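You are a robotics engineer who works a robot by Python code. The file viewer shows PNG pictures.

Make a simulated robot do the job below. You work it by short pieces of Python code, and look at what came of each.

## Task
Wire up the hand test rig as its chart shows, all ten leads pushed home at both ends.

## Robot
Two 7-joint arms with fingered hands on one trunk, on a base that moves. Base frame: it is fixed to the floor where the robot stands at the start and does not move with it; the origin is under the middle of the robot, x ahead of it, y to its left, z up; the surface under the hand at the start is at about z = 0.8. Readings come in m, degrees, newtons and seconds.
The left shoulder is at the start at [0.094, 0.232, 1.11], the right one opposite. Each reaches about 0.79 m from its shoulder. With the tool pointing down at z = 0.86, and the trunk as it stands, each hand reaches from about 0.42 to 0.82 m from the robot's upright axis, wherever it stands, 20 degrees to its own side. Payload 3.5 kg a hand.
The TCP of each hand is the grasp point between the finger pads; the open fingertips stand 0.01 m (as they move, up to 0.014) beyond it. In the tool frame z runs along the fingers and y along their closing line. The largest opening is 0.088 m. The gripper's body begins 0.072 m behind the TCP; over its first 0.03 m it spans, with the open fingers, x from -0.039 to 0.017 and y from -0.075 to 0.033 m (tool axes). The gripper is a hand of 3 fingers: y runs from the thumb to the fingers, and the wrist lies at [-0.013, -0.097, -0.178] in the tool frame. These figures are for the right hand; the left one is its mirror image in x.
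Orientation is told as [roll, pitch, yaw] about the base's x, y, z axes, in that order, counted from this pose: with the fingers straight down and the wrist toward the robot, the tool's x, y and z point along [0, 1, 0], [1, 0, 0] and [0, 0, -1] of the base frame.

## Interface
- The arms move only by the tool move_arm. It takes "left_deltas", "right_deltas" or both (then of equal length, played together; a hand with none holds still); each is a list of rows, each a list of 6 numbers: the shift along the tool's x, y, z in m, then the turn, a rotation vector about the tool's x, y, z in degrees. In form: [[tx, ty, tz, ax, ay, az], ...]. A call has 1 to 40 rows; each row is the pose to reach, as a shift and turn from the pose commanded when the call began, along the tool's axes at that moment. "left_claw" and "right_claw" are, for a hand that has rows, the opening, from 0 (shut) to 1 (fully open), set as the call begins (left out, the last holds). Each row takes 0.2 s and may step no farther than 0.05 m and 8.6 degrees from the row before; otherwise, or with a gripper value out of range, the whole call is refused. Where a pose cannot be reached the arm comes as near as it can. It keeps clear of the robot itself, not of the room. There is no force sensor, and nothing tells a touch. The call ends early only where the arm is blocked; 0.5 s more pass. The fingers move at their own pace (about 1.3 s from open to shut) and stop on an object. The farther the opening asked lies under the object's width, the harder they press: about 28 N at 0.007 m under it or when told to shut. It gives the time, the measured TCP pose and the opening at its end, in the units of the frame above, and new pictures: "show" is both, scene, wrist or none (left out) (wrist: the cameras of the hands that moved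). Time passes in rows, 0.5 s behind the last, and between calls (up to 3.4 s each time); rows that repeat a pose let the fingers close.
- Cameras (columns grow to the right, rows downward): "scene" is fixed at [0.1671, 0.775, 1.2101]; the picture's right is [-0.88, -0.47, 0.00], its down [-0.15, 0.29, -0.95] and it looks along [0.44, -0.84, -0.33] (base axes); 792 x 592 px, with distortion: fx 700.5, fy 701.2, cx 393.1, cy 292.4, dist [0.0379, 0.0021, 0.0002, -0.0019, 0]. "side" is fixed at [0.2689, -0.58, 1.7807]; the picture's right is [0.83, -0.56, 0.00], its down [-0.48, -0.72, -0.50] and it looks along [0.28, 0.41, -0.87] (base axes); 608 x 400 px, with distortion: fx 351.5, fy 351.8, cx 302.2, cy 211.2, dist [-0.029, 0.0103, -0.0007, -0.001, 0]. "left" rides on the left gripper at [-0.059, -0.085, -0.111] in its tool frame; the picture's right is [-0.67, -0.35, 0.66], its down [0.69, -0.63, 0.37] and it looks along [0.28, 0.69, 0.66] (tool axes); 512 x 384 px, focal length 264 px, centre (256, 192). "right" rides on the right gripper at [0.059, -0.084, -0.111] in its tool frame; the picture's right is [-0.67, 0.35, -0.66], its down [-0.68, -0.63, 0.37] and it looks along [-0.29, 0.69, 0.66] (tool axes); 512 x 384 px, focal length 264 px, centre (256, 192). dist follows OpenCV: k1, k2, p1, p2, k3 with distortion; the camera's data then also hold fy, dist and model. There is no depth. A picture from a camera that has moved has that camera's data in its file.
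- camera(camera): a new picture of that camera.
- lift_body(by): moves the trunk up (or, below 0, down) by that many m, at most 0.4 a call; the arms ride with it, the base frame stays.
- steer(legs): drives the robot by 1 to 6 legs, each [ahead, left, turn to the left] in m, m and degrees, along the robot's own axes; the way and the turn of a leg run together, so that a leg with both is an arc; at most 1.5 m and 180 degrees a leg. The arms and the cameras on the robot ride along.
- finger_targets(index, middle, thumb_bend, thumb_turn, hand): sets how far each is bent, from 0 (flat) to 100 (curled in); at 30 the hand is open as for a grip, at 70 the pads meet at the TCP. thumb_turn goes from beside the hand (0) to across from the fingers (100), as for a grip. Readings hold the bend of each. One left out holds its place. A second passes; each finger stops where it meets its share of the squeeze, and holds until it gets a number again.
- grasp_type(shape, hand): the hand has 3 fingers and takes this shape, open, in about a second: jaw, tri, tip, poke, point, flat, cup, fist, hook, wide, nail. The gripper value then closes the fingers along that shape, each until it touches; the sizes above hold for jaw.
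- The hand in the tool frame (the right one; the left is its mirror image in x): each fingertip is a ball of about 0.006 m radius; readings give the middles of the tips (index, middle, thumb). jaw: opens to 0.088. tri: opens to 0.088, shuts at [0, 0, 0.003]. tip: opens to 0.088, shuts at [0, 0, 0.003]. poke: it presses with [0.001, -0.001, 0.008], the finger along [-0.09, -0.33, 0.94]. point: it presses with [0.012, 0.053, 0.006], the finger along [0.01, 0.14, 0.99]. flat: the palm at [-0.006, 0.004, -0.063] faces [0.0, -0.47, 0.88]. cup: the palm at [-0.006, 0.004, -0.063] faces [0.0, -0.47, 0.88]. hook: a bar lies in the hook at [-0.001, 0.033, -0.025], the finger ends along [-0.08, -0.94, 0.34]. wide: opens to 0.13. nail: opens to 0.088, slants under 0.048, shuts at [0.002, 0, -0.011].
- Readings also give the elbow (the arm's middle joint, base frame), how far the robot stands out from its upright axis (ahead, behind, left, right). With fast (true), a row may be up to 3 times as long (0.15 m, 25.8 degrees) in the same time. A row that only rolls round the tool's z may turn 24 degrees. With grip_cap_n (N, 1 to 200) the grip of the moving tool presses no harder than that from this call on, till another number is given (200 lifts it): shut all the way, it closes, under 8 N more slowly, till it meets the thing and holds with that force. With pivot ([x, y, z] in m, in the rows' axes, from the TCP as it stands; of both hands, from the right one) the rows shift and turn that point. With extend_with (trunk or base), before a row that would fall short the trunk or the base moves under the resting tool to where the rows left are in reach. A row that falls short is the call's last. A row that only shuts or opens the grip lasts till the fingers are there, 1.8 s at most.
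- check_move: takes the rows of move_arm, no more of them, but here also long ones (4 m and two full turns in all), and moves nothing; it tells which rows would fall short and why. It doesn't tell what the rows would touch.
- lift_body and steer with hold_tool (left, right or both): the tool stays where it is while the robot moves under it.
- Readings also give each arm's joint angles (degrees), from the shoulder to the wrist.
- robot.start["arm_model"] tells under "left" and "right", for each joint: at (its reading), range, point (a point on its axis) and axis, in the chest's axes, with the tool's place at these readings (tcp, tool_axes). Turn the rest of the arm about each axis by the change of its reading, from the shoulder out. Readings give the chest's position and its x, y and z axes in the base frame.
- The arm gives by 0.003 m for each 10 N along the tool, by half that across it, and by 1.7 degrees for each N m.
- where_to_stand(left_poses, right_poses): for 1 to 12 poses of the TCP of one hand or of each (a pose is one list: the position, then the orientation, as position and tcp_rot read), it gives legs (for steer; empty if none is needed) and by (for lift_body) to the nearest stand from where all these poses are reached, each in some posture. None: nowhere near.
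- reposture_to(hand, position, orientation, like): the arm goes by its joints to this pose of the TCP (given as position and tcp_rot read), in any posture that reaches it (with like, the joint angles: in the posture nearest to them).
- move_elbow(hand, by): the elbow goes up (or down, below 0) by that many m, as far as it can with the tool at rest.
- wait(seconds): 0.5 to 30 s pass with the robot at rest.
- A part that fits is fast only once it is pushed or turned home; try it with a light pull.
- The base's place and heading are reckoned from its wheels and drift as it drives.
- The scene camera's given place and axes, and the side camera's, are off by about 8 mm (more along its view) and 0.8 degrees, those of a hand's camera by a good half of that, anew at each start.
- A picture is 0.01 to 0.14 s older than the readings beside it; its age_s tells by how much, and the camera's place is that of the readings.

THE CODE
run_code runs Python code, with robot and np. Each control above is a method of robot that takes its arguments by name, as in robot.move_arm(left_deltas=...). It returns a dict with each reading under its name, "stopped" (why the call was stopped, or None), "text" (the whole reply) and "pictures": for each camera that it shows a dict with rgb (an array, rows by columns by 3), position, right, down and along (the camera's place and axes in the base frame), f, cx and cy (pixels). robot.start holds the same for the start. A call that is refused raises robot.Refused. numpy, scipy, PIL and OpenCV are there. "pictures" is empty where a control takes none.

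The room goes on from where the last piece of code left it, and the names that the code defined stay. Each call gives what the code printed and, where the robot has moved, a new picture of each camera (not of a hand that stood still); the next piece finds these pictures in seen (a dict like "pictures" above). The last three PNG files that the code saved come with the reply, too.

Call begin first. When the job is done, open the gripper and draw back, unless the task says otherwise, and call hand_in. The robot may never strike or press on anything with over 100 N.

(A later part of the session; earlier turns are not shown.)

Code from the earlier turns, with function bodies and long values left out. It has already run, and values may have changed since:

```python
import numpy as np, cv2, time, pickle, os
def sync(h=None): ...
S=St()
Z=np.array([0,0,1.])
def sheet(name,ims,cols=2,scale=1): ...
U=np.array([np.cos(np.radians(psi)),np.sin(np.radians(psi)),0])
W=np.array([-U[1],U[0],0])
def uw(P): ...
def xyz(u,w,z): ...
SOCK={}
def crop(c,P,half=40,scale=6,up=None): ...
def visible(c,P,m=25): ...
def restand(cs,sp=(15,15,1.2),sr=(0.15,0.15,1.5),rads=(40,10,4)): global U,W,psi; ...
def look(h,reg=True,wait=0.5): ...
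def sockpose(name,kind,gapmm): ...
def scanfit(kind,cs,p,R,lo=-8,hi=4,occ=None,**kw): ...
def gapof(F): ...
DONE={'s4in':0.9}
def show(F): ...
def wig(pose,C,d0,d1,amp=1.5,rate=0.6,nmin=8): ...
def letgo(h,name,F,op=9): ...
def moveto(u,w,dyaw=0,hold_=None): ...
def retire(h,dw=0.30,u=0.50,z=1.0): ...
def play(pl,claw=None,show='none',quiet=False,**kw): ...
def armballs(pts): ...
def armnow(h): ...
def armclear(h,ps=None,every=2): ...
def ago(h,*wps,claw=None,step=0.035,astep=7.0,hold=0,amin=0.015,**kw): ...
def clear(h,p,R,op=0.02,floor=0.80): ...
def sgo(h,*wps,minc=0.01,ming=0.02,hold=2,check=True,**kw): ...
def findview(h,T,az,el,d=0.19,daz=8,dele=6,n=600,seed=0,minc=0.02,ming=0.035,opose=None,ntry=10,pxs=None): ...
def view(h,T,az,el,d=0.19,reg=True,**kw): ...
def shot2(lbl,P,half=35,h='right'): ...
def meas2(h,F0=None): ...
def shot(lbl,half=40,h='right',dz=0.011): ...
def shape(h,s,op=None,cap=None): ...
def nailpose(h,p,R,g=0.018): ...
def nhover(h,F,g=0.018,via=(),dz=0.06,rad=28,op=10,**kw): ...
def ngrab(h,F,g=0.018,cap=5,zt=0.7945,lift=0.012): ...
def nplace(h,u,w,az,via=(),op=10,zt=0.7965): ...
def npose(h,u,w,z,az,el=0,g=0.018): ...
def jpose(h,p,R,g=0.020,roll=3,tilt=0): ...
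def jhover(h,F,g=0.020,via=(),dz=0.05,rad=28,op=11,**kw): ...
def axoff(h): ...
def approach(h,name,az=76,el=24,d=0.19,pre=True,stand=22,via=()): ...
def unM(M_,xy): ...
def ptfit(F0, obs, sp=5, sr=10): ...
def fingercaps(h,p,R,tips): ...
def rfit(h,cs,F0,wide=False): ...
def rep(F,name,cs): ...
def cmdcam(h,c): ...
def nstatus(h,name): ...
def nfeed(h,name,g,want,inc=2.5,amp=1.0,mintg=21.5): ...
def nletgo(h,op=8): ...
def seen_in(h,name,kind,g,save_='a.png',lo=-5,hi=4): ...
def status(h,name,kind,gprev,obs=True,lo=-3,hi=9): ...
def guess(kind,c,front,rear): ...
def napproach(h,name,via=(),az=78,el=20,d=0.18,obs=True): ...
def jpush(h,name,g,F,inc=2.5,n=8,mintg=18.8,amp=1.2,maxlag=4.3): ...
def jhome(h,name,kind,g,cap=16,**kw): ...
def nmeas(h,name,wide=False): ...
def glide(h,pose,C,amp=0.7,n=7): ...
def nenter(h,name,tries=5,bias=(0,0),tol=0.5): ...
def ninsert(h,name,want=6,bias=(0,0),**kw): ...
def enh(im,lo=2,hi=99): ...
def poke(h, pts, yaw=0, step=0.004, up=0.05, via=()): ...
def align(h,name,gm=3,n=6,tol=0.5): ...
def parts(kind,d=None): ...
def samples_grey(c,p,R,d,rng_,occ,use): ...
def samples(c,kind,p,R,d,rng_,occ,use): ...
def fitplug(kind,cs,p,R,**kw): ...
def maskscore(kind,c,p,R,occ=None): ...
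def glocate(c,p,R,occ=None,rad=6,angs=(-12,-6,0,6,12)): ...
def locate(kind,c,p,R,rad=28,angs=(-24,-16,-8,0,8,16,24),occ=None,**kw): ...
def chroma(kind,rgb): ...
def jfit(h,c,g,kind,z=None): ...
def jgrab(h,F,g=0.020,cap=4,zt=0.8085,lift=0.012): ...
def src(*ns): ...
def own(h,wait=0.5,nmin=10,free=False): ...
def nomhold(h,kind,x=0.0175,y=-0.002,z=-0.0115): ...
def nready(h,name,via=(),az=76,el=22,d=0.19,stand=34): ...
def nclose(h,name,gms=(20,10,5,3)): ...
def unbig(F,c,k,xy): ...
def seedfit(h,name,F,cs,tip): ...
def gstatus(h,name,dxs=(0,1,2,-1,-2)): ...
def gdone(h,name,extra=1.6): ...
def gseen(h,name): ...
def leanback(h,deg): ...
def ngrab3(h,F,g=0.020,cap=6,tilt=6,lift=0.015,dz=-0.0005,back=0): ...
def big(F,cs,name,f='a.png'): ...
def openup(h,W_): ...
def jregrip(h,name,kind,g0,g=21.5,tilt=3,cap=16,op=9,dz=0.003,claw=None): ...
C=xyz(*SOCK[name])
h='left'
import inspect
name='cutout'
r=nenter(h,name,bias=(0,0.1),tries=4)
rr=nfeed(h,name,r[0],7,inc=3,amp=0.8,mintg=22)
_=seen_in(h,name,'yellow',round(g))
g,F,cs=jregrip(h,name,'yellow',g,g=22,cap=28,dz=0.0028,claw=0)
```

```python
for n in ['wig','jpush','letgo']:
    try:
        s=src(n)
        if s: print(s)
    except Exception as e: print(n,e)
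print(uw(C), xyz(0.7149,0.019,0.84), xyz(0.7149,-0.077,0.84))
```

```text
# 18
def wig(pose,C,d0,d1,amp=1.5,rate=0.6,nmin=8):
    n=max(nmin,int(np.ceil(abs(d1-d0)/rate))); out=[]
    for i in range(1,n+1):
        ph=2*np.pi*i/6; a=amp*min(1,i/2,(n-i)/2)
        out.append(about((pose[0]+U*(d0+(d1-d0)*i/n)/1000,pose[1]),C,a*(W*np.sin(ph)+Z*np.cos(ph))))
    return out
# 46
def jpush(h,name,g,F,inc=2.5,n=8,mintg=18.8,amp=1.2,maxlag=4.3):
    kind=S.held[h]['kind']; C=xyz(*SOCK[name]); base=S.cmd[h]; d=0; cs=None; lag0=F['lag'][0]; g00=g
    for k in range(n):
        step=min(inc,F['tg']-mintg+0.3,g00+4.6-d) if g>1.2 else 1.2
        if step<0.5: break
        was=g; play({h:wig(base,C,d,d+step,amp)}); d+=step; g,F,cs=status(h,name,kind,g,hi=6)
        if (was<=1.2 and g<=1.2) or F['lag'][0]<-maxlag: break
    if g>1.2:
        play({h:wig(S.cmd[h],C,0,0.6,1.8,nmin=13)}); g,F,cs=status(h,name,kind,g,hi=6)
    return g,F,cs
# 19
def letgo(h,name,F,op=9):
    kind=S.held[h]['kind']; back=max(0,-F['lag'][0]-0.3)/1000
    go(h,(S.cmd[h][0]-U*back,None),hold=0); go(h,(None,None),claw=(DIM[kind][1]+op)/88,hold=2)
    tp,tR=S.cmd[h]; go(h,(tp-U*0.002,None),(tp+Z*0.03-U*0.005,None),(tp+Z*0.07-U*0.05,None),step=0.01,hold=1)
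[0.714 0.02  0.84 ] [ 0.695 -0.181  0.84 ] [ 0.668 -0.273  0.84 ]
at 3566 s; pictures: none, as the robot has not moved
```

```python
C=xyz(*SOCK[name]); print(uw(C))
base=S.cmd[h]; d=0; cnt=0
for k in range(9):
    step=min(2.2,F['tg']-19) if g>1.2 else min(1.2,F['tg']-18.6)
    if step<0.4: break
    play({h:wig(base,C,d,d+step,0.9)}); d+=step
    g,F,cs=status(h,name,'yellow',g,hi=6)
    cnt=cnt+1 if g<=1.2 else 0
    if cnt>=2 or F['lag'][0]<-6: break
print(g,d)
```

```text
[ 0.715 -0.077  0.84 ]
 tcp gap 30.5 lag [-1.  -0.6  0.6] | plug gap 10.6 off [-0.4  0.5] ang [-0.3 -0.5 -0. ] n 89 w 0.0085 reg [17, 53]
 tcp gap 28.8 lag [-1.5 -1.5  0.3] | plug gap 10.4 off [-0.6  0.5] ang [ 0.3 -0.7  0. ] n 92 w 0.0084 reg [16, 54]
 tcp gap 27.3 lag [-2.2 -1.   0.7] | plug gap 8.6 off [-0.6  0.6] ang [ 0.2 -0.7  0. ] n 93 w 0.0084 reg [18, 54]
 tcp gap 24.6 lag [-1.7 -0.8 -0.3] | plug gap 5.8 off [-0.3  0.4] ang [-0.3  0.5  0. ] n 91 w 0.0082 reg [17, 54]
 tcp gap 23.3 lag [-2.6 -1.1  0.1] | plug gap 4.4 off [-0.5  0.4] ang [ 0.3  0.  -0. ] n 93 w 0.0082 reg [15, 51]
 tcp gap 20.8 lag [-2.3 -1.   0.1] | plug gap 1.9 off [-0.5  0.4] ang [ 0.  0. -0.] n 94 w 0.0081 reg [19, 50]
 tcp gap 19.2 lag [-2.4 -0.9  0.4] | plug gap 0.3 off [-0.4  0.5] ang [-0.2 -0.1 -0. ] n 94 w 0.0081 reg [19, 49]
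 tcp gap 18.1 lag [-1.9 -1.2  0.2] | plug gap -0.0 off [-0.5  0.4] ang [-0.1 -0.3 -0. ] n 99 w 0.0081 reg [23, 50]
-0.0 15.545163466955977
at 3584 s; pictures: scene, left, side
```

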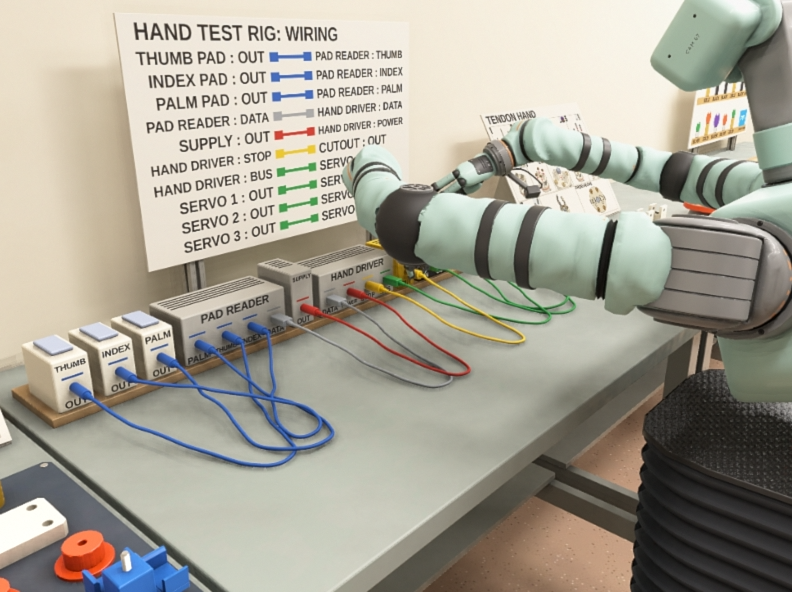

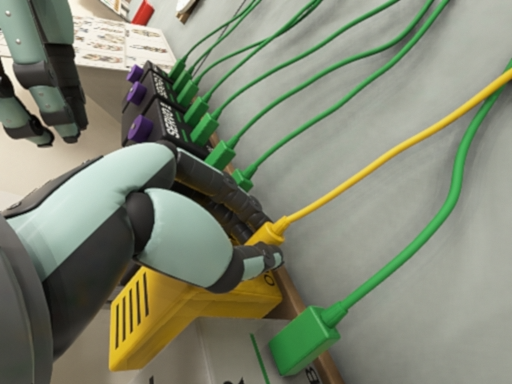

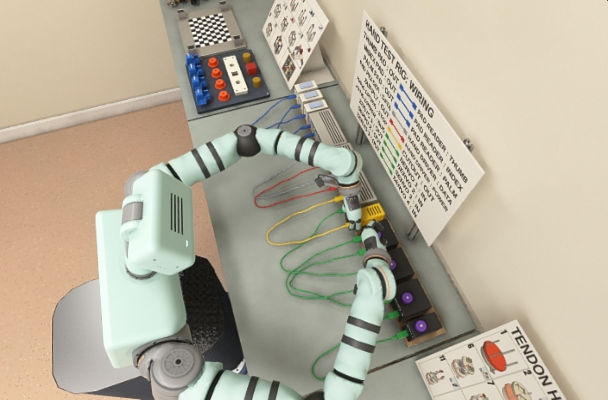

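```python
letgo(h,name,F)
_=seen_in(h,name,'yellow',0); F=_[0]; DONE[name]=gapof(F); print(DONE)
print(src('verify')); print(src('seen_in'))
```

```text
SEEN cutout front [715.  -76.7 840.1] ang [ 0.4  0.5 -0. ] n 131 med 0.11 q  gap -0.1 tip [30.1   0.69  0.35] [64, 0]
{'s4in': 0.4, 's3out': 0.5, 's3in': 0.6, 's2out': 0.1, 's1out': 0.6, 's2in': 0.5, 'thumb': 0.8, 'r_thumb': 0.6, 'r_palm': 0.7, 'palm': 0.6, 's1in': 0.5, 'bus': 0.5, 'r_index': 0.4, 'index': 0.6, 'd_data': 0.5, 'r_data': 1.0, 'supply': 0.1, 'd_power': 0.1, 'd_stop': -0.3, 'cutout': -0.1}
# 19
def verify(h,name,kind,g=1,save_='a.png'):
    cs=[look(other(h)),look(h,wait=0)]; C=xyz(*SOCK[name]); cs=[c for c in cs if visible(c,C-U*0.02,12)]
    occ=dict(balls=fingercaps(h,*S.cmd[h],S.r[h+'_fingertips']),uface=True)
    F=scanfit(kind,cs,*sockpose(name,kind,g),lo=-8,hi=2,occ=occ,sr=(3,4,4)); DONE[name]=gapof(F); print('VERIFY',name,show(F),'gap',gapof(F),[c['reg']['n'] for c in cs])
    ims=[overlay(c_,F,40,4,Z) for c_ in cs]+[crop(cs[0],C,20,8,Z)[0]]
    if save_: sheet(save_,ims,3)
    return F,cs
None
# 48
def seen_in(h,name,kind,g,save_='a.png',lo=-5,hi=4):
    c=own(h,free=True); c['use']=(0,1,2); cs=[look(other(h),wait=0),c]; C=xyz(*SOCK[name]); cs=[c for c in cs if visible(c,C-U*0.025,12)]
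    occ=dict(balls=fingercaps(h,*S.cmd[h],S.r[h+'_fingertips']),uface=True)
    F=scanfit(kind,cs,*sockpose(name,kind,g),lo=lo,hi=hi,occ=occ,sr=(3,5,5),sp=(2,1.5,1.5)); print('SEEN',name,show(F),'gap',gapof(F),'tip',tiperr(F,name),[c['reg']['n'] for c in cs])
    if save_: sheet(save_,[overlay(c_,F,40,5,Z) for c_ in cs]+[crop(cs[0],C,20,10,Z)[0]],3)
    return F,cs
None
at 3590 s; pictures: scene, left, side, a.png
```

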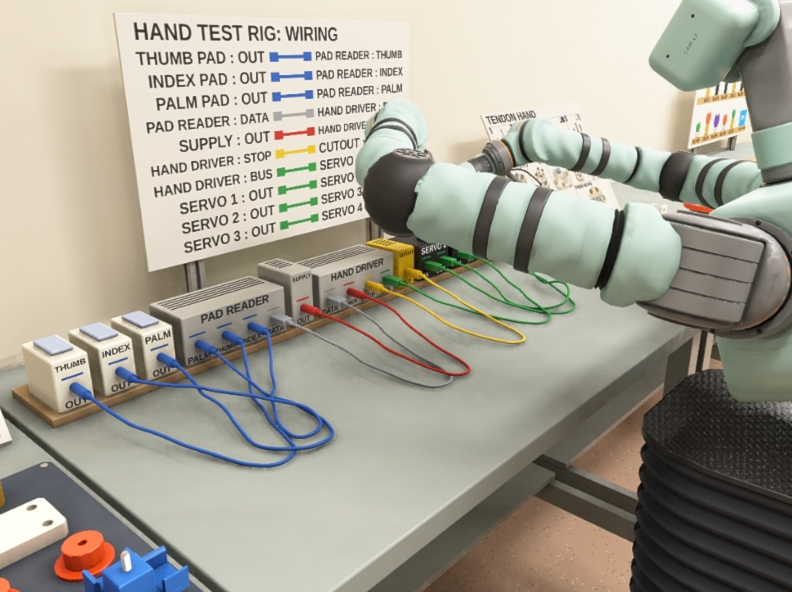

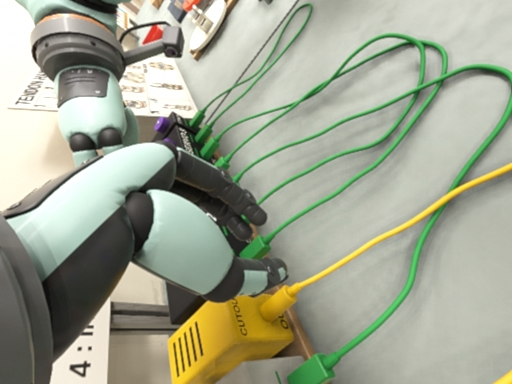

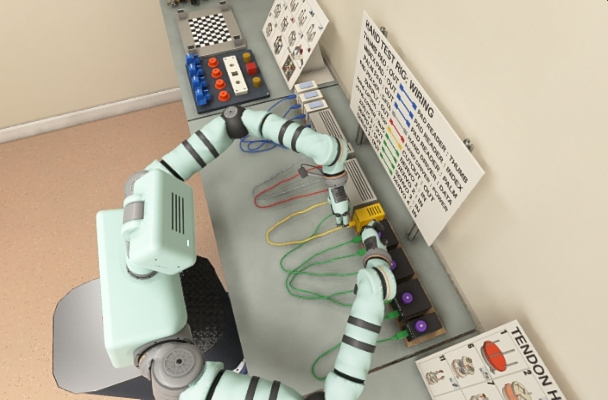

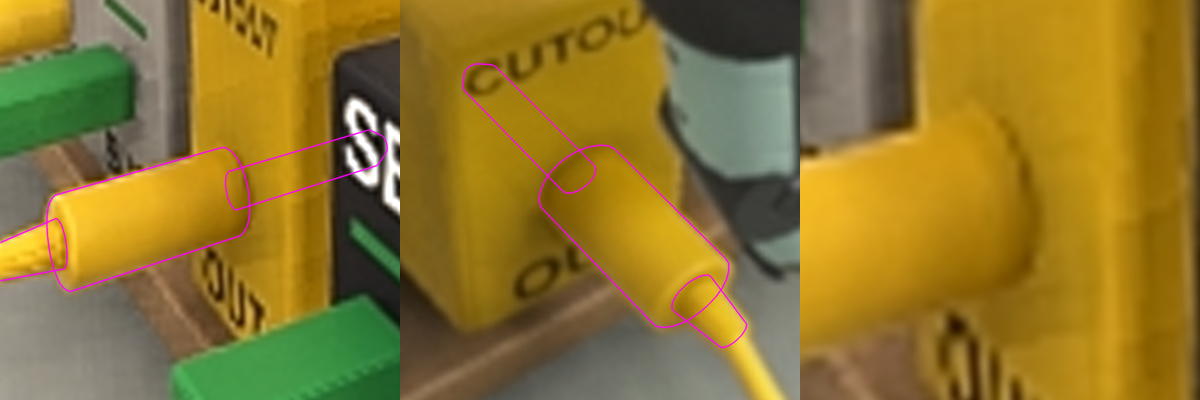

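```python
for n in ['view','findview','lookpose','look','retire','moveto','scanfit','sockpose','gapof','gseen','crop']:
    try: _=src(n)
    except Exception as e: print(n,e)
```

```text
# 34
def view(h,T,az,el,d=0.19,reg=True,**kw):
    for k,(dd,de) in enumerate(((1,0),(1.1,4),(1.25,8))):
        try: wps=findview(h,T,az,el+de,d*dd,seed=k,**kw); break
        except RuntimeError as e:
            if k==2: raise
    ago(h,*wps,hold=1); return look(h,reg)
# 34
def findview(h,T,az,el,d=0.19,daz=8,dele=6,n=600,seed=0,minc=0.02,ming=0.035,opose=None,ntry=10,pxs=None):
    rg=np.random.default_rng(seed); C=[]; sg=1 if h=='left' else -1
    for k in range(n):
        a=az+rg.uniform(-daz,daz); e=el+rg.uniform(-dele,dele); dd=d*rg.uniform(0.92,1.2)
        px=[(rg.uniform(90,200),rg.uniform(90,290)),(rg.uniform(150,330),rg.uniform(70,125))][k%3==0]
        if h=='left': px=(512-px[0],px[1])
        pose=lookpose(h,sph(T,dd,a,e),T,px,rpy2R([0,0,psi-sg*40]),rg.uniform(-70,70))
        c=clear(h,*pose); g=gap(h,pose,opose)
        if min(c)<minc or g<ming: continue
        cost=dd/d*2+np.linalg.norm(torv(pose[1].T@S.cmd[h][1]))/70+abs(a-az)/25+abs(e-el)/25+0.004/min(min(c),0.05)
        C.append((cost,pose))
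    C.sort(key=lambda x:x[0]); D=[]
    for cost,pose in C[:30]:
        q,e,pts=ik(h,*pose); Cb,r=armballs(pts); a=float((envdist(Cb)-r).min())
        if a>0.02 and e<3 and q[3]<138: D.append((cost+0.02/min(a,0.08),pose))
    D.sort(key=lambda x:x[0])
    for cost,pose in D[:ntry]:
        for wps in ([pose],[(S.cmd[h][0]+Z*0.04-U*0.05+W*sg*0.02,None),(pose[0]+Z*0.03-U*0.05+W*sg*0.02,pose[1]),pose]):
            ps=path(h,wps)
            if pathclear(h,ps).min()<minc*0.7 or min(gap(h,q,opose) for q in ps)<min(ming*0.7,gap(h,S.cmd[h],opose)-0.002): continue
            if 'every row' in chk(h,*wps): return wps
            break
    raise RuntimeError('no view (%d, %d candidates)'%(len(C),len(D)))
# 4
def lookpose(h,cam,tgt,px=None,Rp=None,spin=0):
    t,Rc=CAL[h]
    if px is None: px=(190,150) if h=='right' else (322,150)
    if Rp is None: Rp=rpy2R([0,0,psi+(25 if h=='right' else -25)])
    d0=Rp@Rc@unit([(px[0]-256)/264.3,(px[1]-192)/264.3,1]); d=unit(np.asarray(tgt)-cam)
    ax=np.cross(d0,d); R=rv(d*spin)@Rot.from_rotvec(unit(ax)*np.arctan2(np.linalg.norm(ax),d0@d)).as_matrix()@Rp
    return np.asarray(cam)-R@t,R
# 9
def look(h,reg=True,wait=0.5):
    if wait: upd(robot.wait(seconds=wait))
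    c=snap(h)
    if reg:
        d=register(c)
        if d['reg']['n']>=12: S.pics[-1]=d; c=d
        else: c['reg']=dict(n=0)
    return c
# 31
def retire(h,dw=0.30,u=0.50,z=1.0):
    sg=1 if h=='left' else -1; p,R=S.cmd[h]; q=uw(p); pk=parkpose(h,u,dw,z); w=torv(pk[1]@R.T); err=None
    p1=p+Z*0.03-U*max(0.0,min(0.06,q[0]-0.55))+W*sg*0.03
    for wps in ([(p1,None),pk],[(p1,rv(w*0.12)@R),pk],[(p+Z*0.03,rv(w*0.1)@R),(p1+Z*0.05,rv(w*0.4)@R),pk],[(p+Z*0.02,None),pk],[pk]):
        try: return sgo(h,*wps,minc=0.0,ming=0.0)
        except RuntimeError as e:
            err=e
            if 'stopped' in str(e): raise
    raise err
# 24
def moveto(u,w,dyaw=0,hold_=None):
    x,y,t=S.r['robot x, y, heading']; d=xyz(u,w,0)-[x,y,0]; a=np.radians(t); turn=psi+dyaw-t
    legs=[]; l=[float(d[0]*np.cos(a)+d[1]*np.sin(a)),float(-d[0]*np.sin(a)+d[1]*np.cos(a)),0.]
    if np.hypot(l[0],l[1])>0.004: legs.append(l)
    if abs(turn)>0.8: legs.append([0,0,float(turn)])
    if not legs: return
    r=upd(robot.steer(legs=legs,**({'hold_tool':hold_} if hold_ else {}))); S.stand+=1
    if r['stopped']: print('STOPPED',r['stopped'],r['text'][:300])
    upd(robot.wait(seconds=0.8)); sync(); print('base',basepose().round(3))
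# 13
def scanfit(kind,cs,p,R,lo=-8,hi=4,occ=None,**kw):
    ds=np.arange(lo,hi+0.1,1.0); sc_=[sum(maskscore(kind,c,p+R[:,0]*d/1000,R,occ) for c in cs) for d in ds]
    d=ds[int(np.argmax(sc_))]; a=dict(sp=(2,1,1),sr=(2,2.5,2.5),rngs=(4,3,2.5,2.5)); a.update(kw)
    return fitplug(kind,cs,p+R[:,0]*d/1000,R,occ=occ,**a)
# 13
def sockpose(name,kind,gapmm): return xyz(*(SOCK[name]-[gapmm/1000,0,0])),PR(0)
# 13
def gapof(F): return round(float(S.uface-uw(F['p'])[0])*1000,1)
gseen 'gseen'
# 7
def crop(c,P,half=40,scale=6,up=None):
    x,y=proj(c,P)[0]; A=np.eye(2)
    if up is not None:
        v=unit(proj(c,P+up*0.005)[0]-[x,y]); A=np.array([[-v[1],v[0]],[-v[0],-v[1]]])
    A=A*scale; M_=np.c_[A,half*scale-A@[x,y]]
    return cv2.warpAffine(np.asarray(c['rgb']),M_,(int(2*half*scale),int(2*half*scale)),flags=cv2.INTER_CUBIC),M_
at 3590 s; pictures: none, as the robot has not moved
```

```python
KIND={}
for n in ['thumb','index','palm','r_palm','r_thumb','r_index']: KIND[n]='blue'
for n in ['r_data','d_data']: KIND[n]='grey'
for n in ['supply','d_power']: KIND[n]='red'
for n in ['d_stop','cutout']: KIND[n]='yellow'
for n in ['bus','s2in','s2out','s1in','s1out','s3in','s3out','s4in']: KIND[n]='green'
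FINAL={}
def inspect_(names,cs,fn='a.png'):
    ims=[]
    for n in names:
        C=xyz(*SOCK[n]); cc=[c for c in cs if c['reg']['n']>=12 and visible(c,C-U*0.02,12)]
        if not cc: print(n,'not seen'); continue
        try:
            F=scanfit(KIND[n],cc,*sockpose(n,KIND[n],0.5),lo=-6,hi=2,occ=dict(balls=[],uface=True) if False else None,sr=(3,4,4))
            FINAL.setdefault(n,[]).append(gapof(F)); print(n,show(F),'gap',gapof(F),[c['reg']['n'] for c in cc])
        except Exception as e: print(n,'fit failed',e); F=None
        row=[]
        for c in cc[:2]:
            dist=np.linalg.norm(np.asarray(c['position'])-C); half=int(np.clip(0.03*264/dist,16,60))
            im=crop(c,C-U*0.012,half,150/half,Z)[0].copy(); cv2.putText(im,n,(5,20),0,0.7,(255,0,255),2); row.append(im[:300,:300])
        ims+=row
    if ims: sheet(fn,ims,4)
retire('left',0.27)
T=xyz(0.705,-0.05,0.84)
cl=view('left',T,75,35,0.2)
cr=look('right')
inspect_(['d_stop','bus','cutout','s2in','s2out'],[cl,cr])
```

```text
d_stop front [714.7  19.1 840.5] ang [ 0.1  0.1 -0. ] n 241 med 0.19 q  gap 0.2 [39, 71]
bus front [713.7 -23.3 840.2] ang [ 2.6  0.8 -0.3] n 272 med 0.13 q  gap 1.2 [39, 71]
cutout front [715.  -77.4 840.7] ang [-0.3  0.9  0. ] n 234 med 0.13 q  gap -0.2 [39, 71]
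s2in front [ 714.2 -131.4  840.4] ang [-0.1  0.1  1.5] n 239 med 0.16 q  gap 0.7 [39, 71]
s2out front [ 714.1 -173.6  840.8] ang [-0.1  0.7  3.3] n 263 med 0.13 q  gap 0.8 [39, 71]
at 3597 s; pictures: scene, left, side, a.png
```

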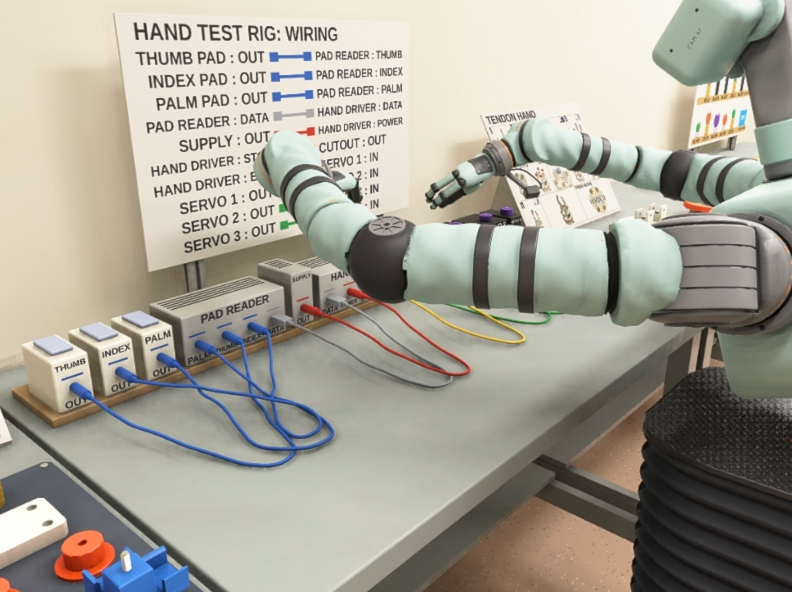

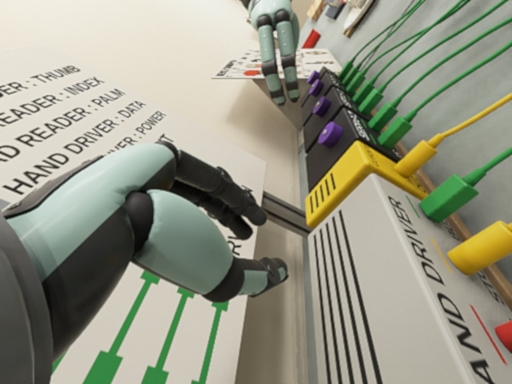

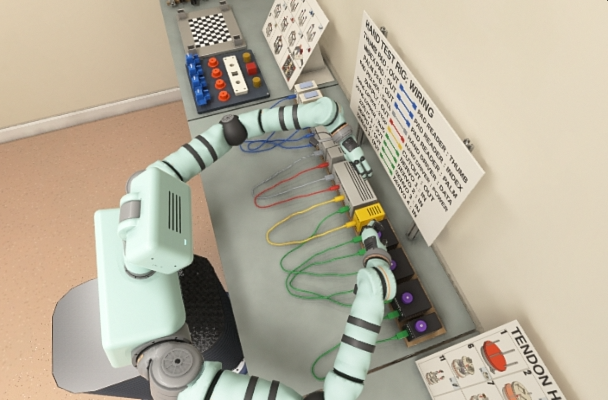

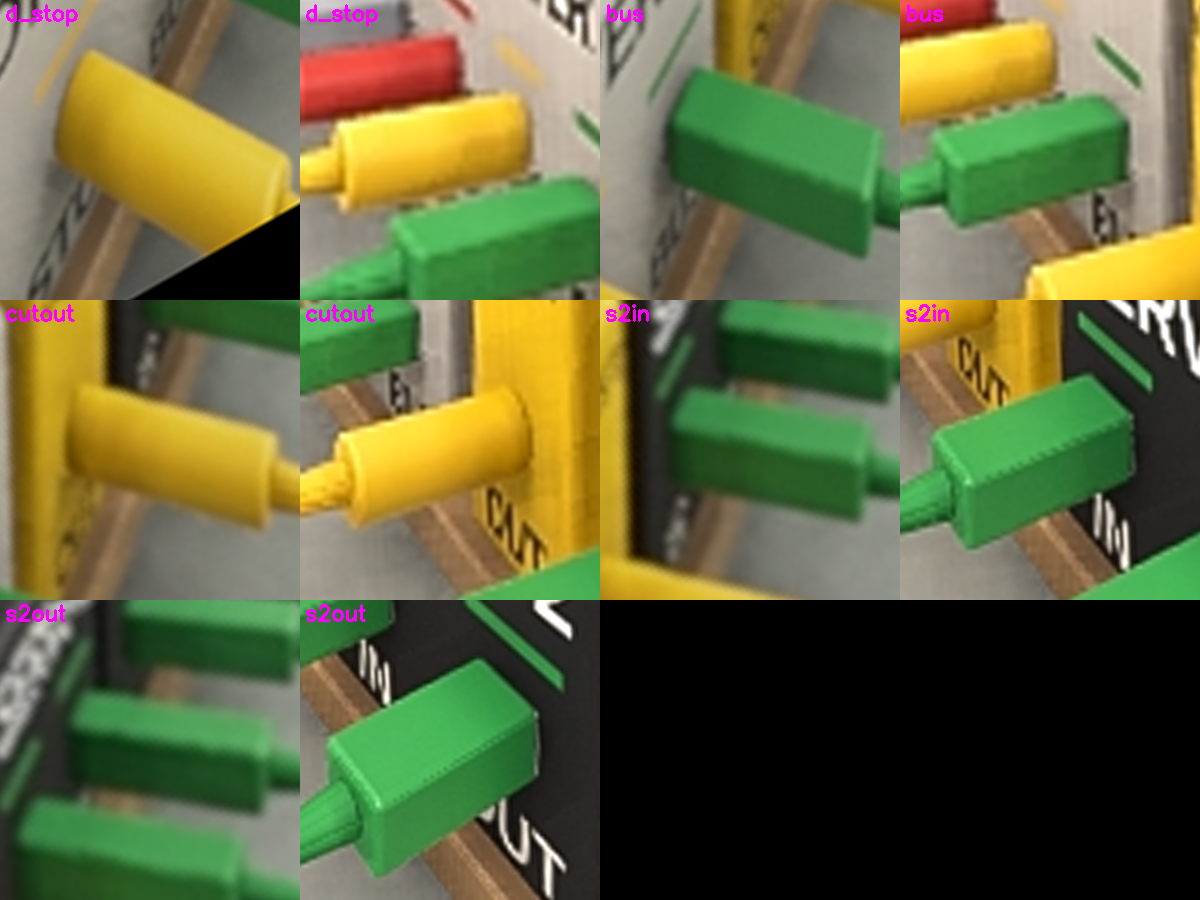

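```python
print(uw(cl['position']),uw(cr['position']))
retire('left',0.27)
T=xyz(0.712,-0.023,0.84)
cr=view('right',T,-86,45,0.15,daz=3)
print(uw(cr['position']))
inspect_(['d_data','d_power','d_stop','bus','cutout','s2in'],[cr])
```

```text
[0.659 0.126 0.987] [ 0.624 -0.282  0.957]
[ 0.695 -0.165  0.999]
d_data not seen
d_power not seen
d_stop not seen
bus not seen
cutout not seen
s2in not seen
at 3603 s; pictures: scene, right, left, side
```

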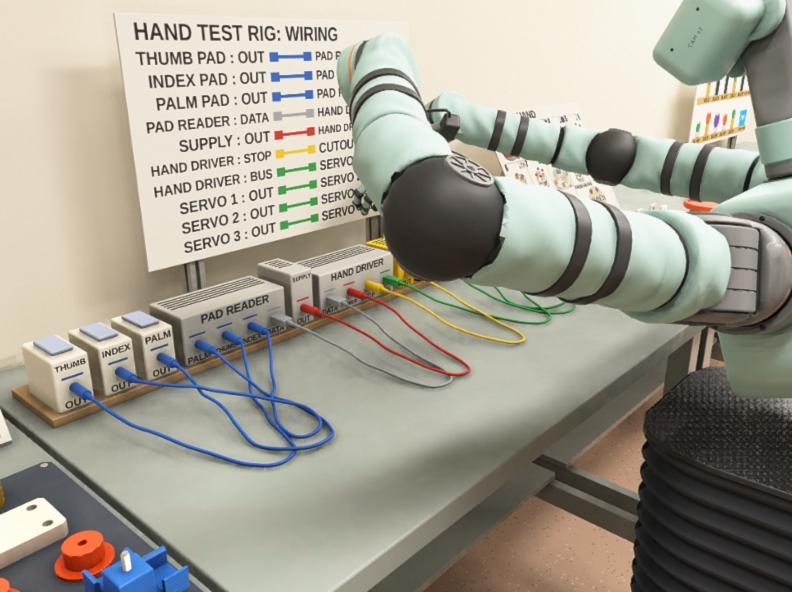

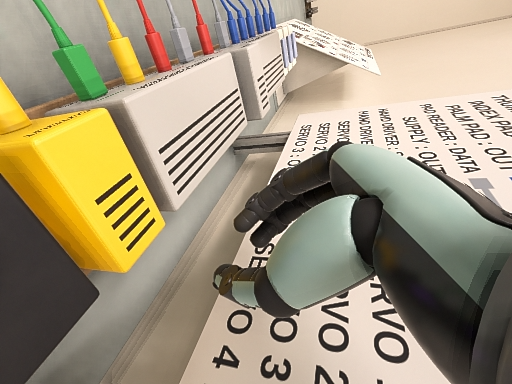

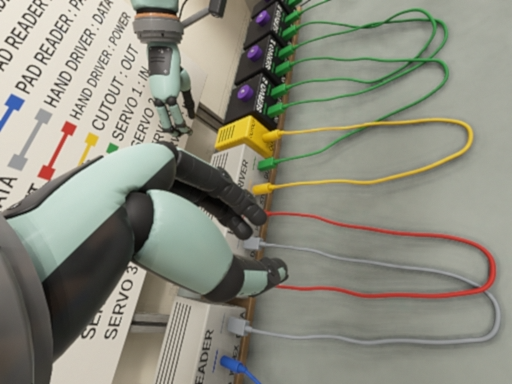

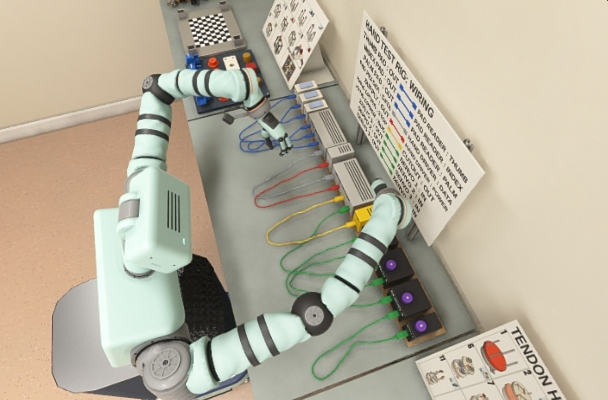

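```python
im=np.asarray(cr['rgb'])
a=cv2.resize(im[40:140,0:125],None,fx=9,fy=9,interpolation=cv2.INTER_CUBIC)
b=cv2.resize(im[0:100,100:290],None,fx=6,fy=6,interpolation=cv2.INTER_CUBIC)
from PIL import Image
Image.fromarray(a).save('a.png'); Image.fromarray(b).save('b.png')
```

```text
at 3603 s; pictures: a.png, b.png
```

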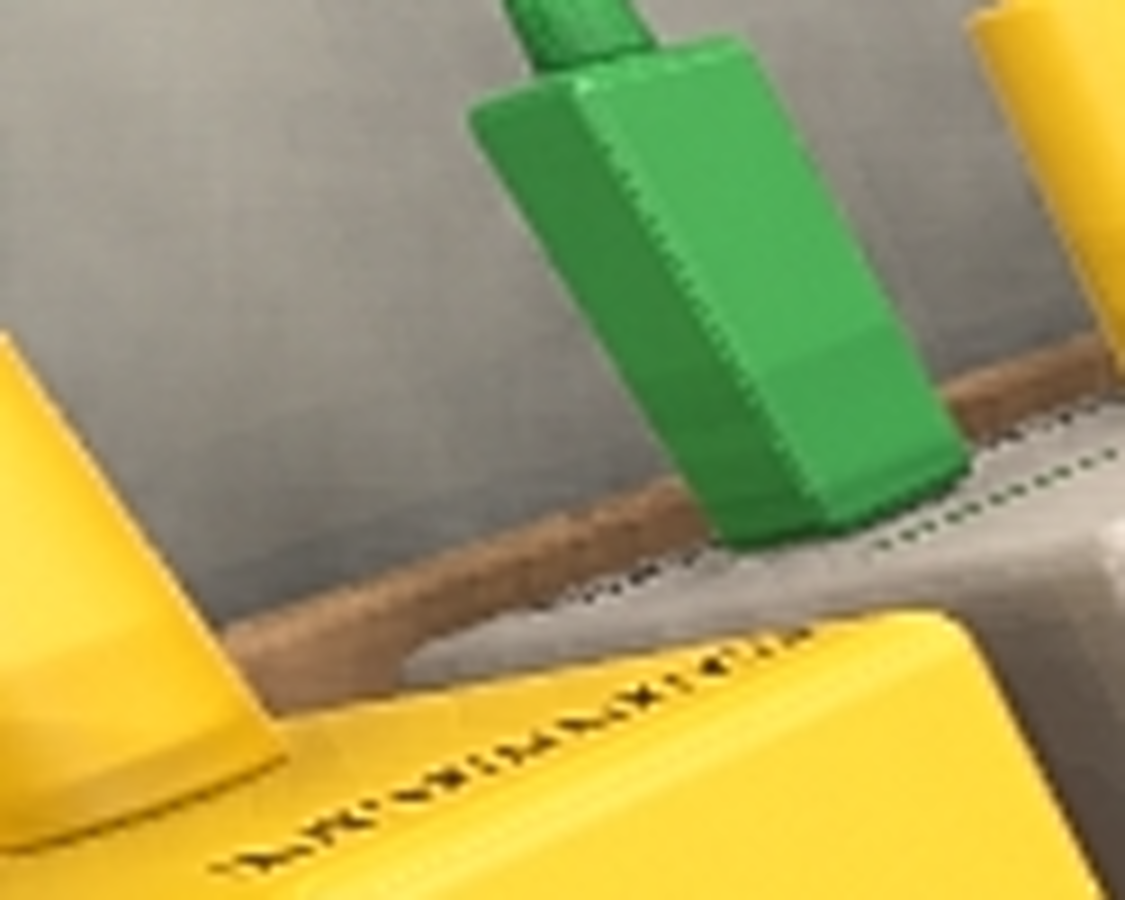

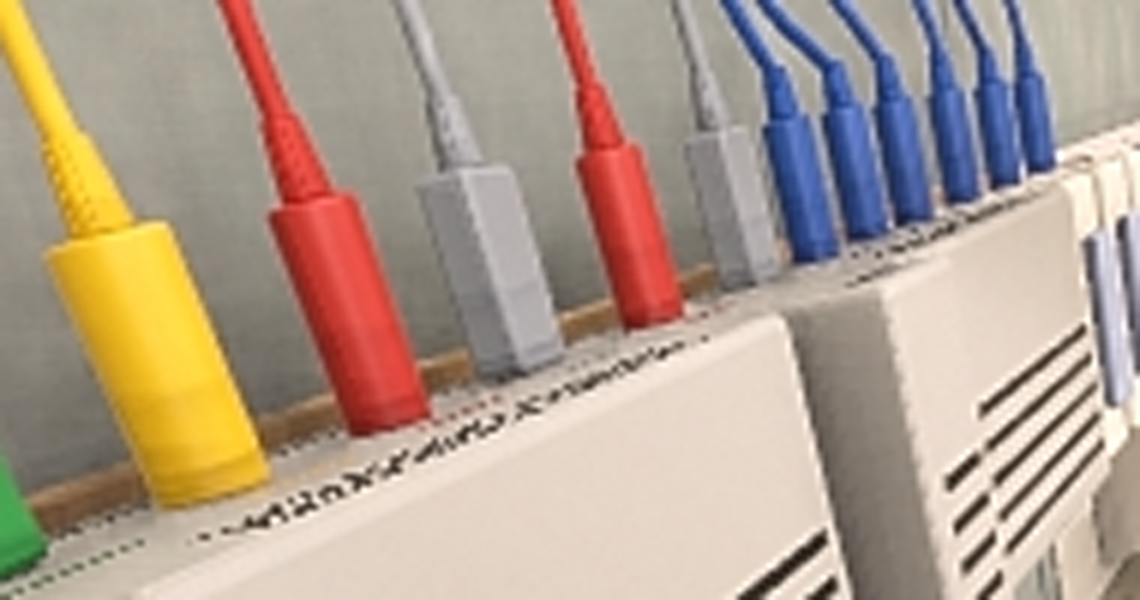

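```python
retire('right',0.27)
_=moveto(0.02,-0.27)
_=restand([look('left',False),look('right',False,wait=0)]); sync()
T=xyz(0.705,-0.36,0.84)
cr=view('right',T,-68,35,0.18)
cl=view('left',xyz(0.705,-0.28,0.84),66,35,0.19)
print(uw(cl['position']),uw(cr['position']))
cr=look('right')
inspect_(['s1in','s1out','s3in','s3out','s4in'],[cl,cr])
```

```text
base [ 0.016 -0.267  0.565]
restand {'n': 25, 'med': 0.11, 'dx': array([ 1.27,  1.44,  0.73,  0.03, -0.07,  0.16]), 'sd': array([1.52, 2.8 , 0.88, 0.14, 0.14, 0.5 ])}
restand {'n': 0, 'med': 9.0, 'dx': array([0., 0., 0., 0., 0., 0.]), 'sd': array([9., 9., 9., 9., 9., 9.])}
[ 0.637 -0.124  0.978] [ 0.641 -0.515  0.972]
s1in front [ 714.1 -227.3  840.8] ang [-0.5  0.3 -0.5] n 163 med 0.12 q  gap 0.7 [74]
s1out front [ 714.3 -269.5  840.7] ang [ 0.6  0.9 -0.5] n 156 med 0.13 q  gap 0.6 [74]
s3in front [ 714.2 -323.7  840.5] ang [1.  0.6 0. ] n 123 med 0.15 q  gap 0.6 [74]
s3out front [ 714.3 -366.1  840.7] ang [0.8 0.9 3.2] n 116 med 0.18 q  gap 0.5 [74]
s4in front [ 714.5 -420.2  840.5] ang [ 0.8 -0.1  5.7] n 91 med 0.26 q  gap 0.4 [74]
at 3619 s; pictures: scene, right, left, side, a.png
```

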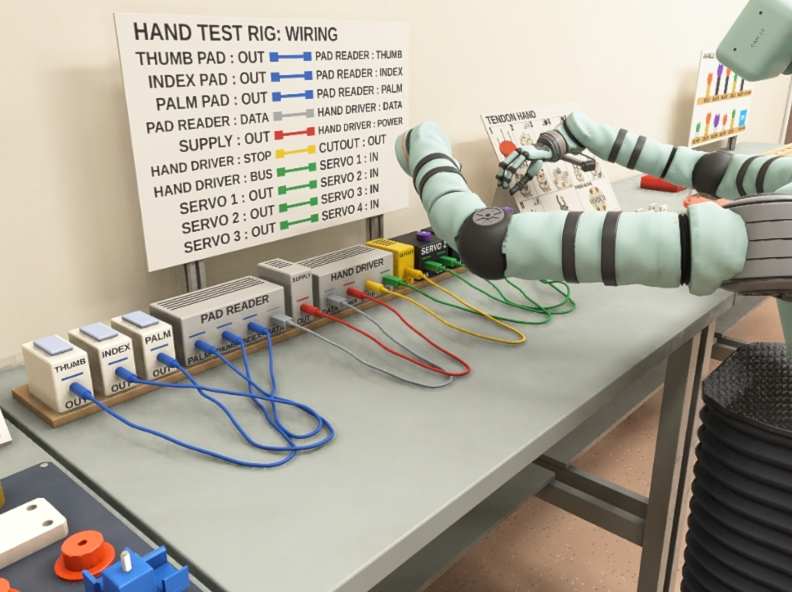

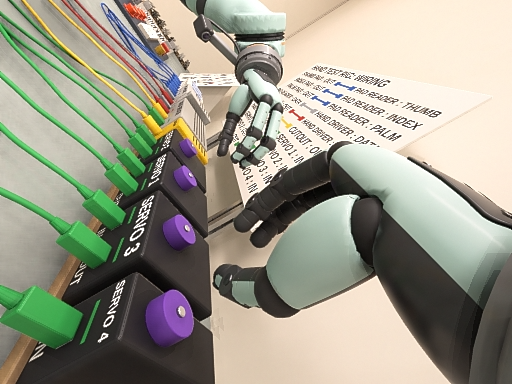

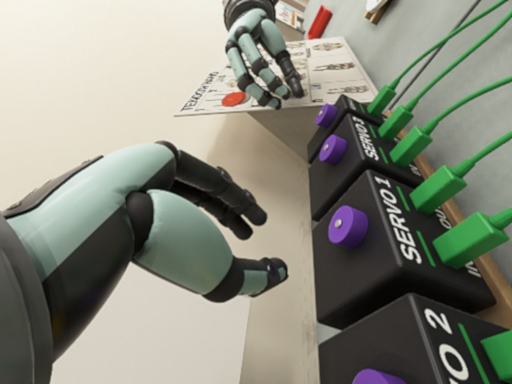

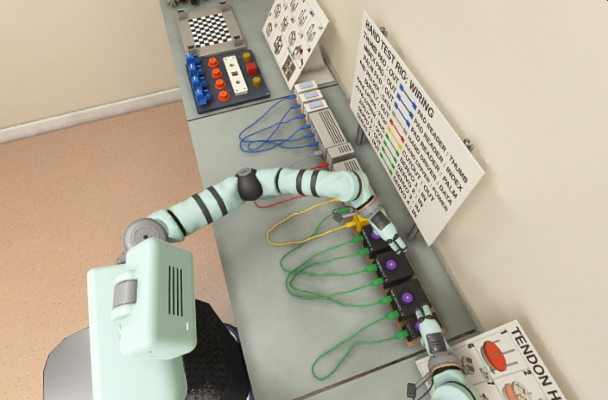

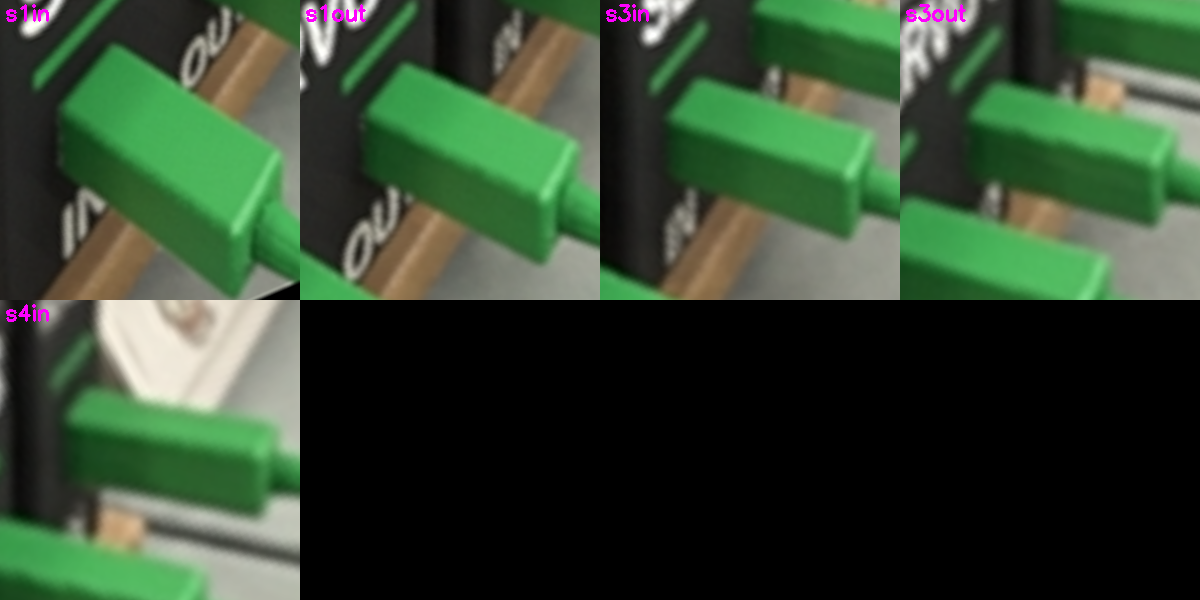

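```python
im=np.asarray(cr['rgb'])
Image.fromarray(cv2.resize(im[130:370,0:170],None,fx=4,fy=4,interpolation=cv2.INTER_CUBIC)).save('b.png')
retire('left',0.27); retire('right',0.27)
cr=view('right',xyz(0.58,-0.19,0.81),-30,65,0.28)
print(uw(cr['position']),cr['reg']['n'])
Image.fromarray(cv2.resize(np.asarray(cr['rgb']),None,fx=2.6,fy=2.6,interpolation=cv2.INTER_CUBIC)).save('a.png')
```

```text
[ 0.486 -0.238  1.051] 59
at 3629 s; pictures: scene, right, left, side, b.png, a.png
```

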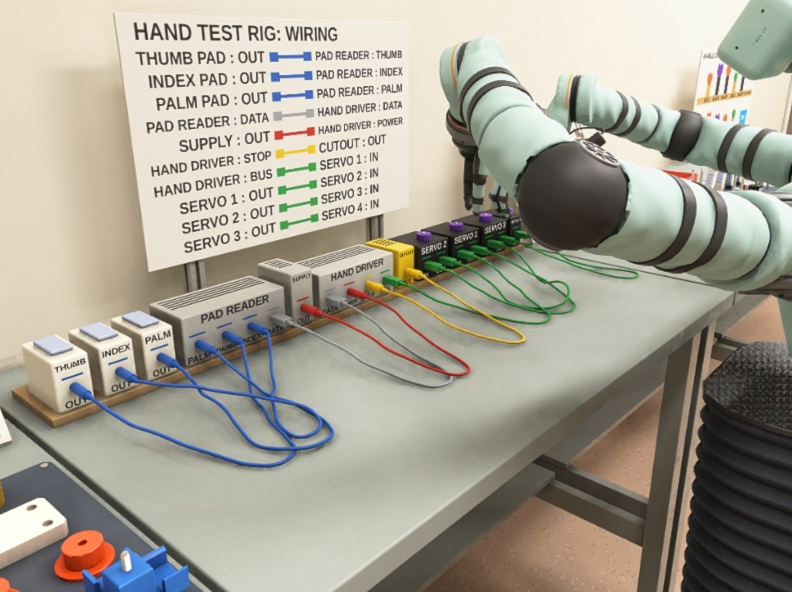

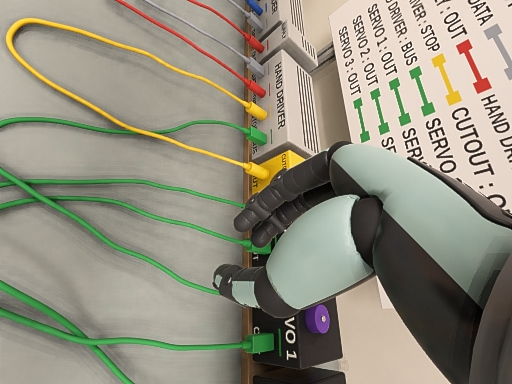

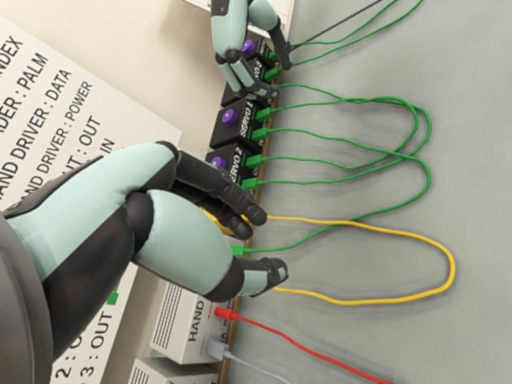

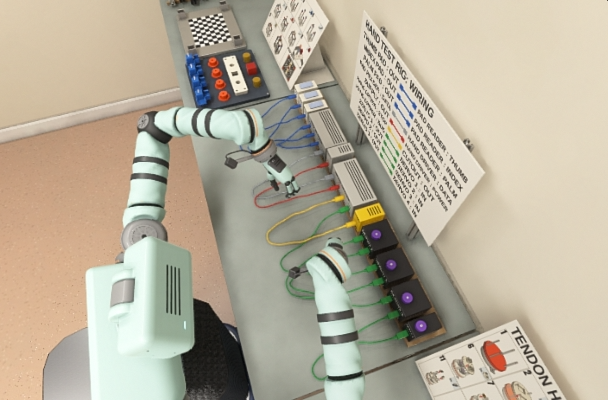

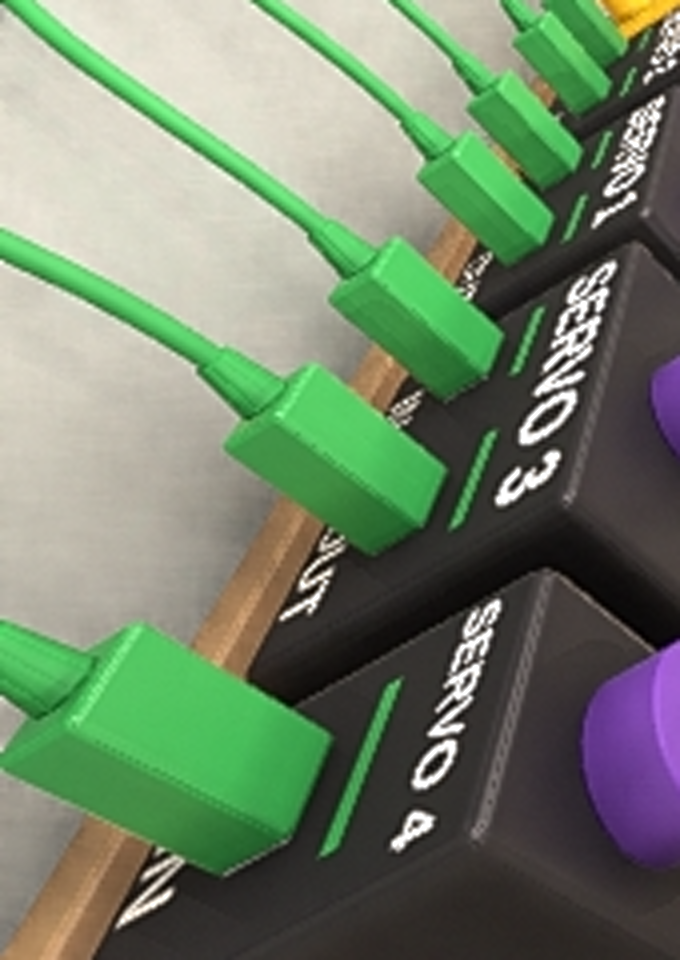

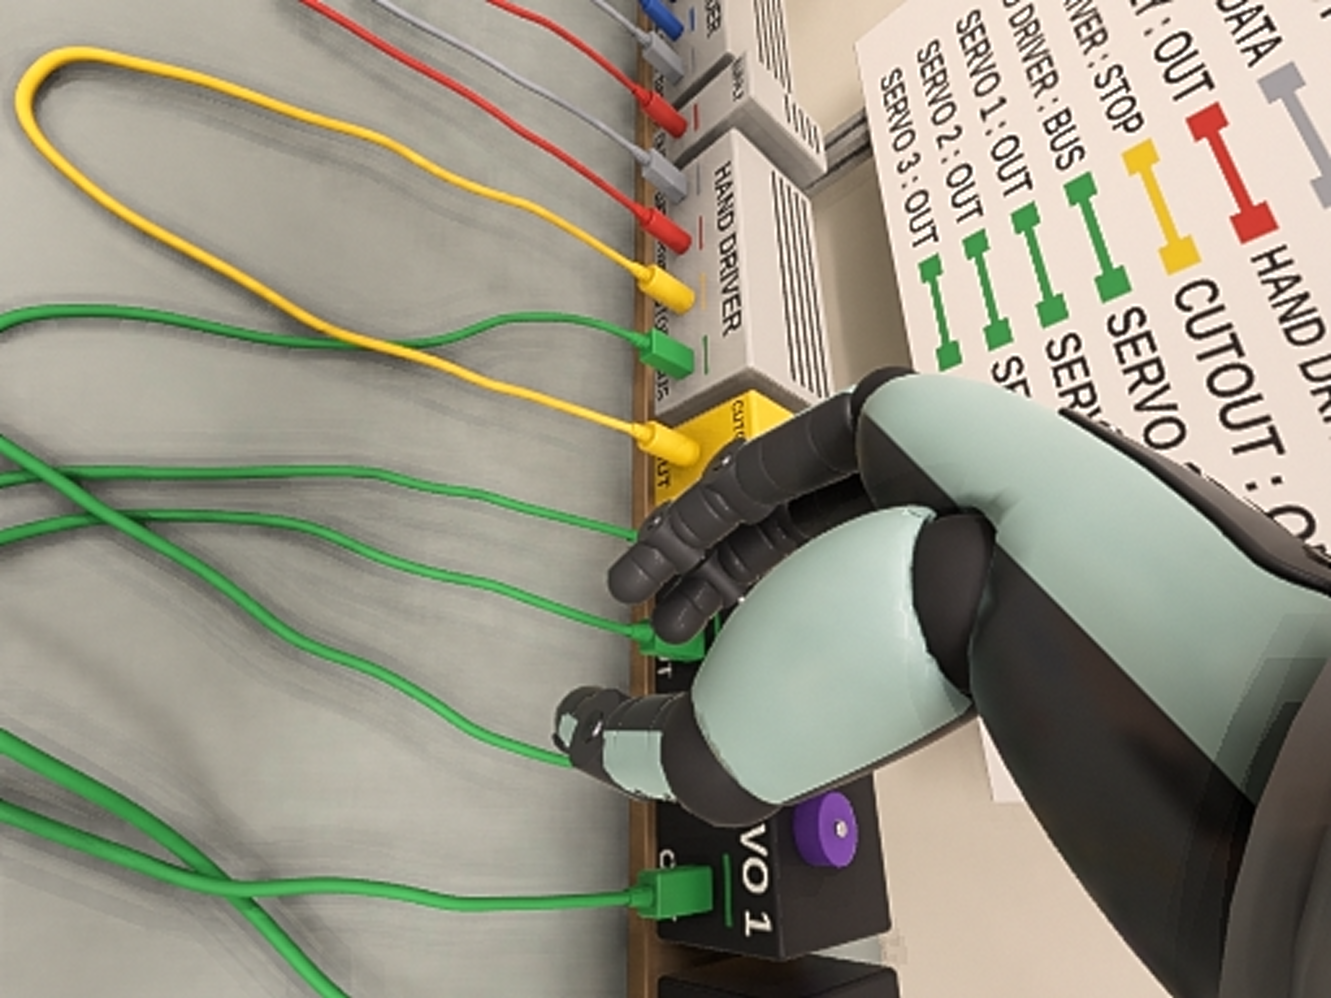

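```python
p,R=S.cmd['right']
sgo('right',(p-U*0.085-W*0.03+Z*0.02,None))
cr=look('right')
Image.fromarray(cv2.resize(np.asarray(cr['rgb']),None,fx=2.6,fy=2.6,interpolation=cv2.INTER_CUBIC)).save('a.png')
```

```text
at 3631 s; pictures: scene, right, side, a.png
```

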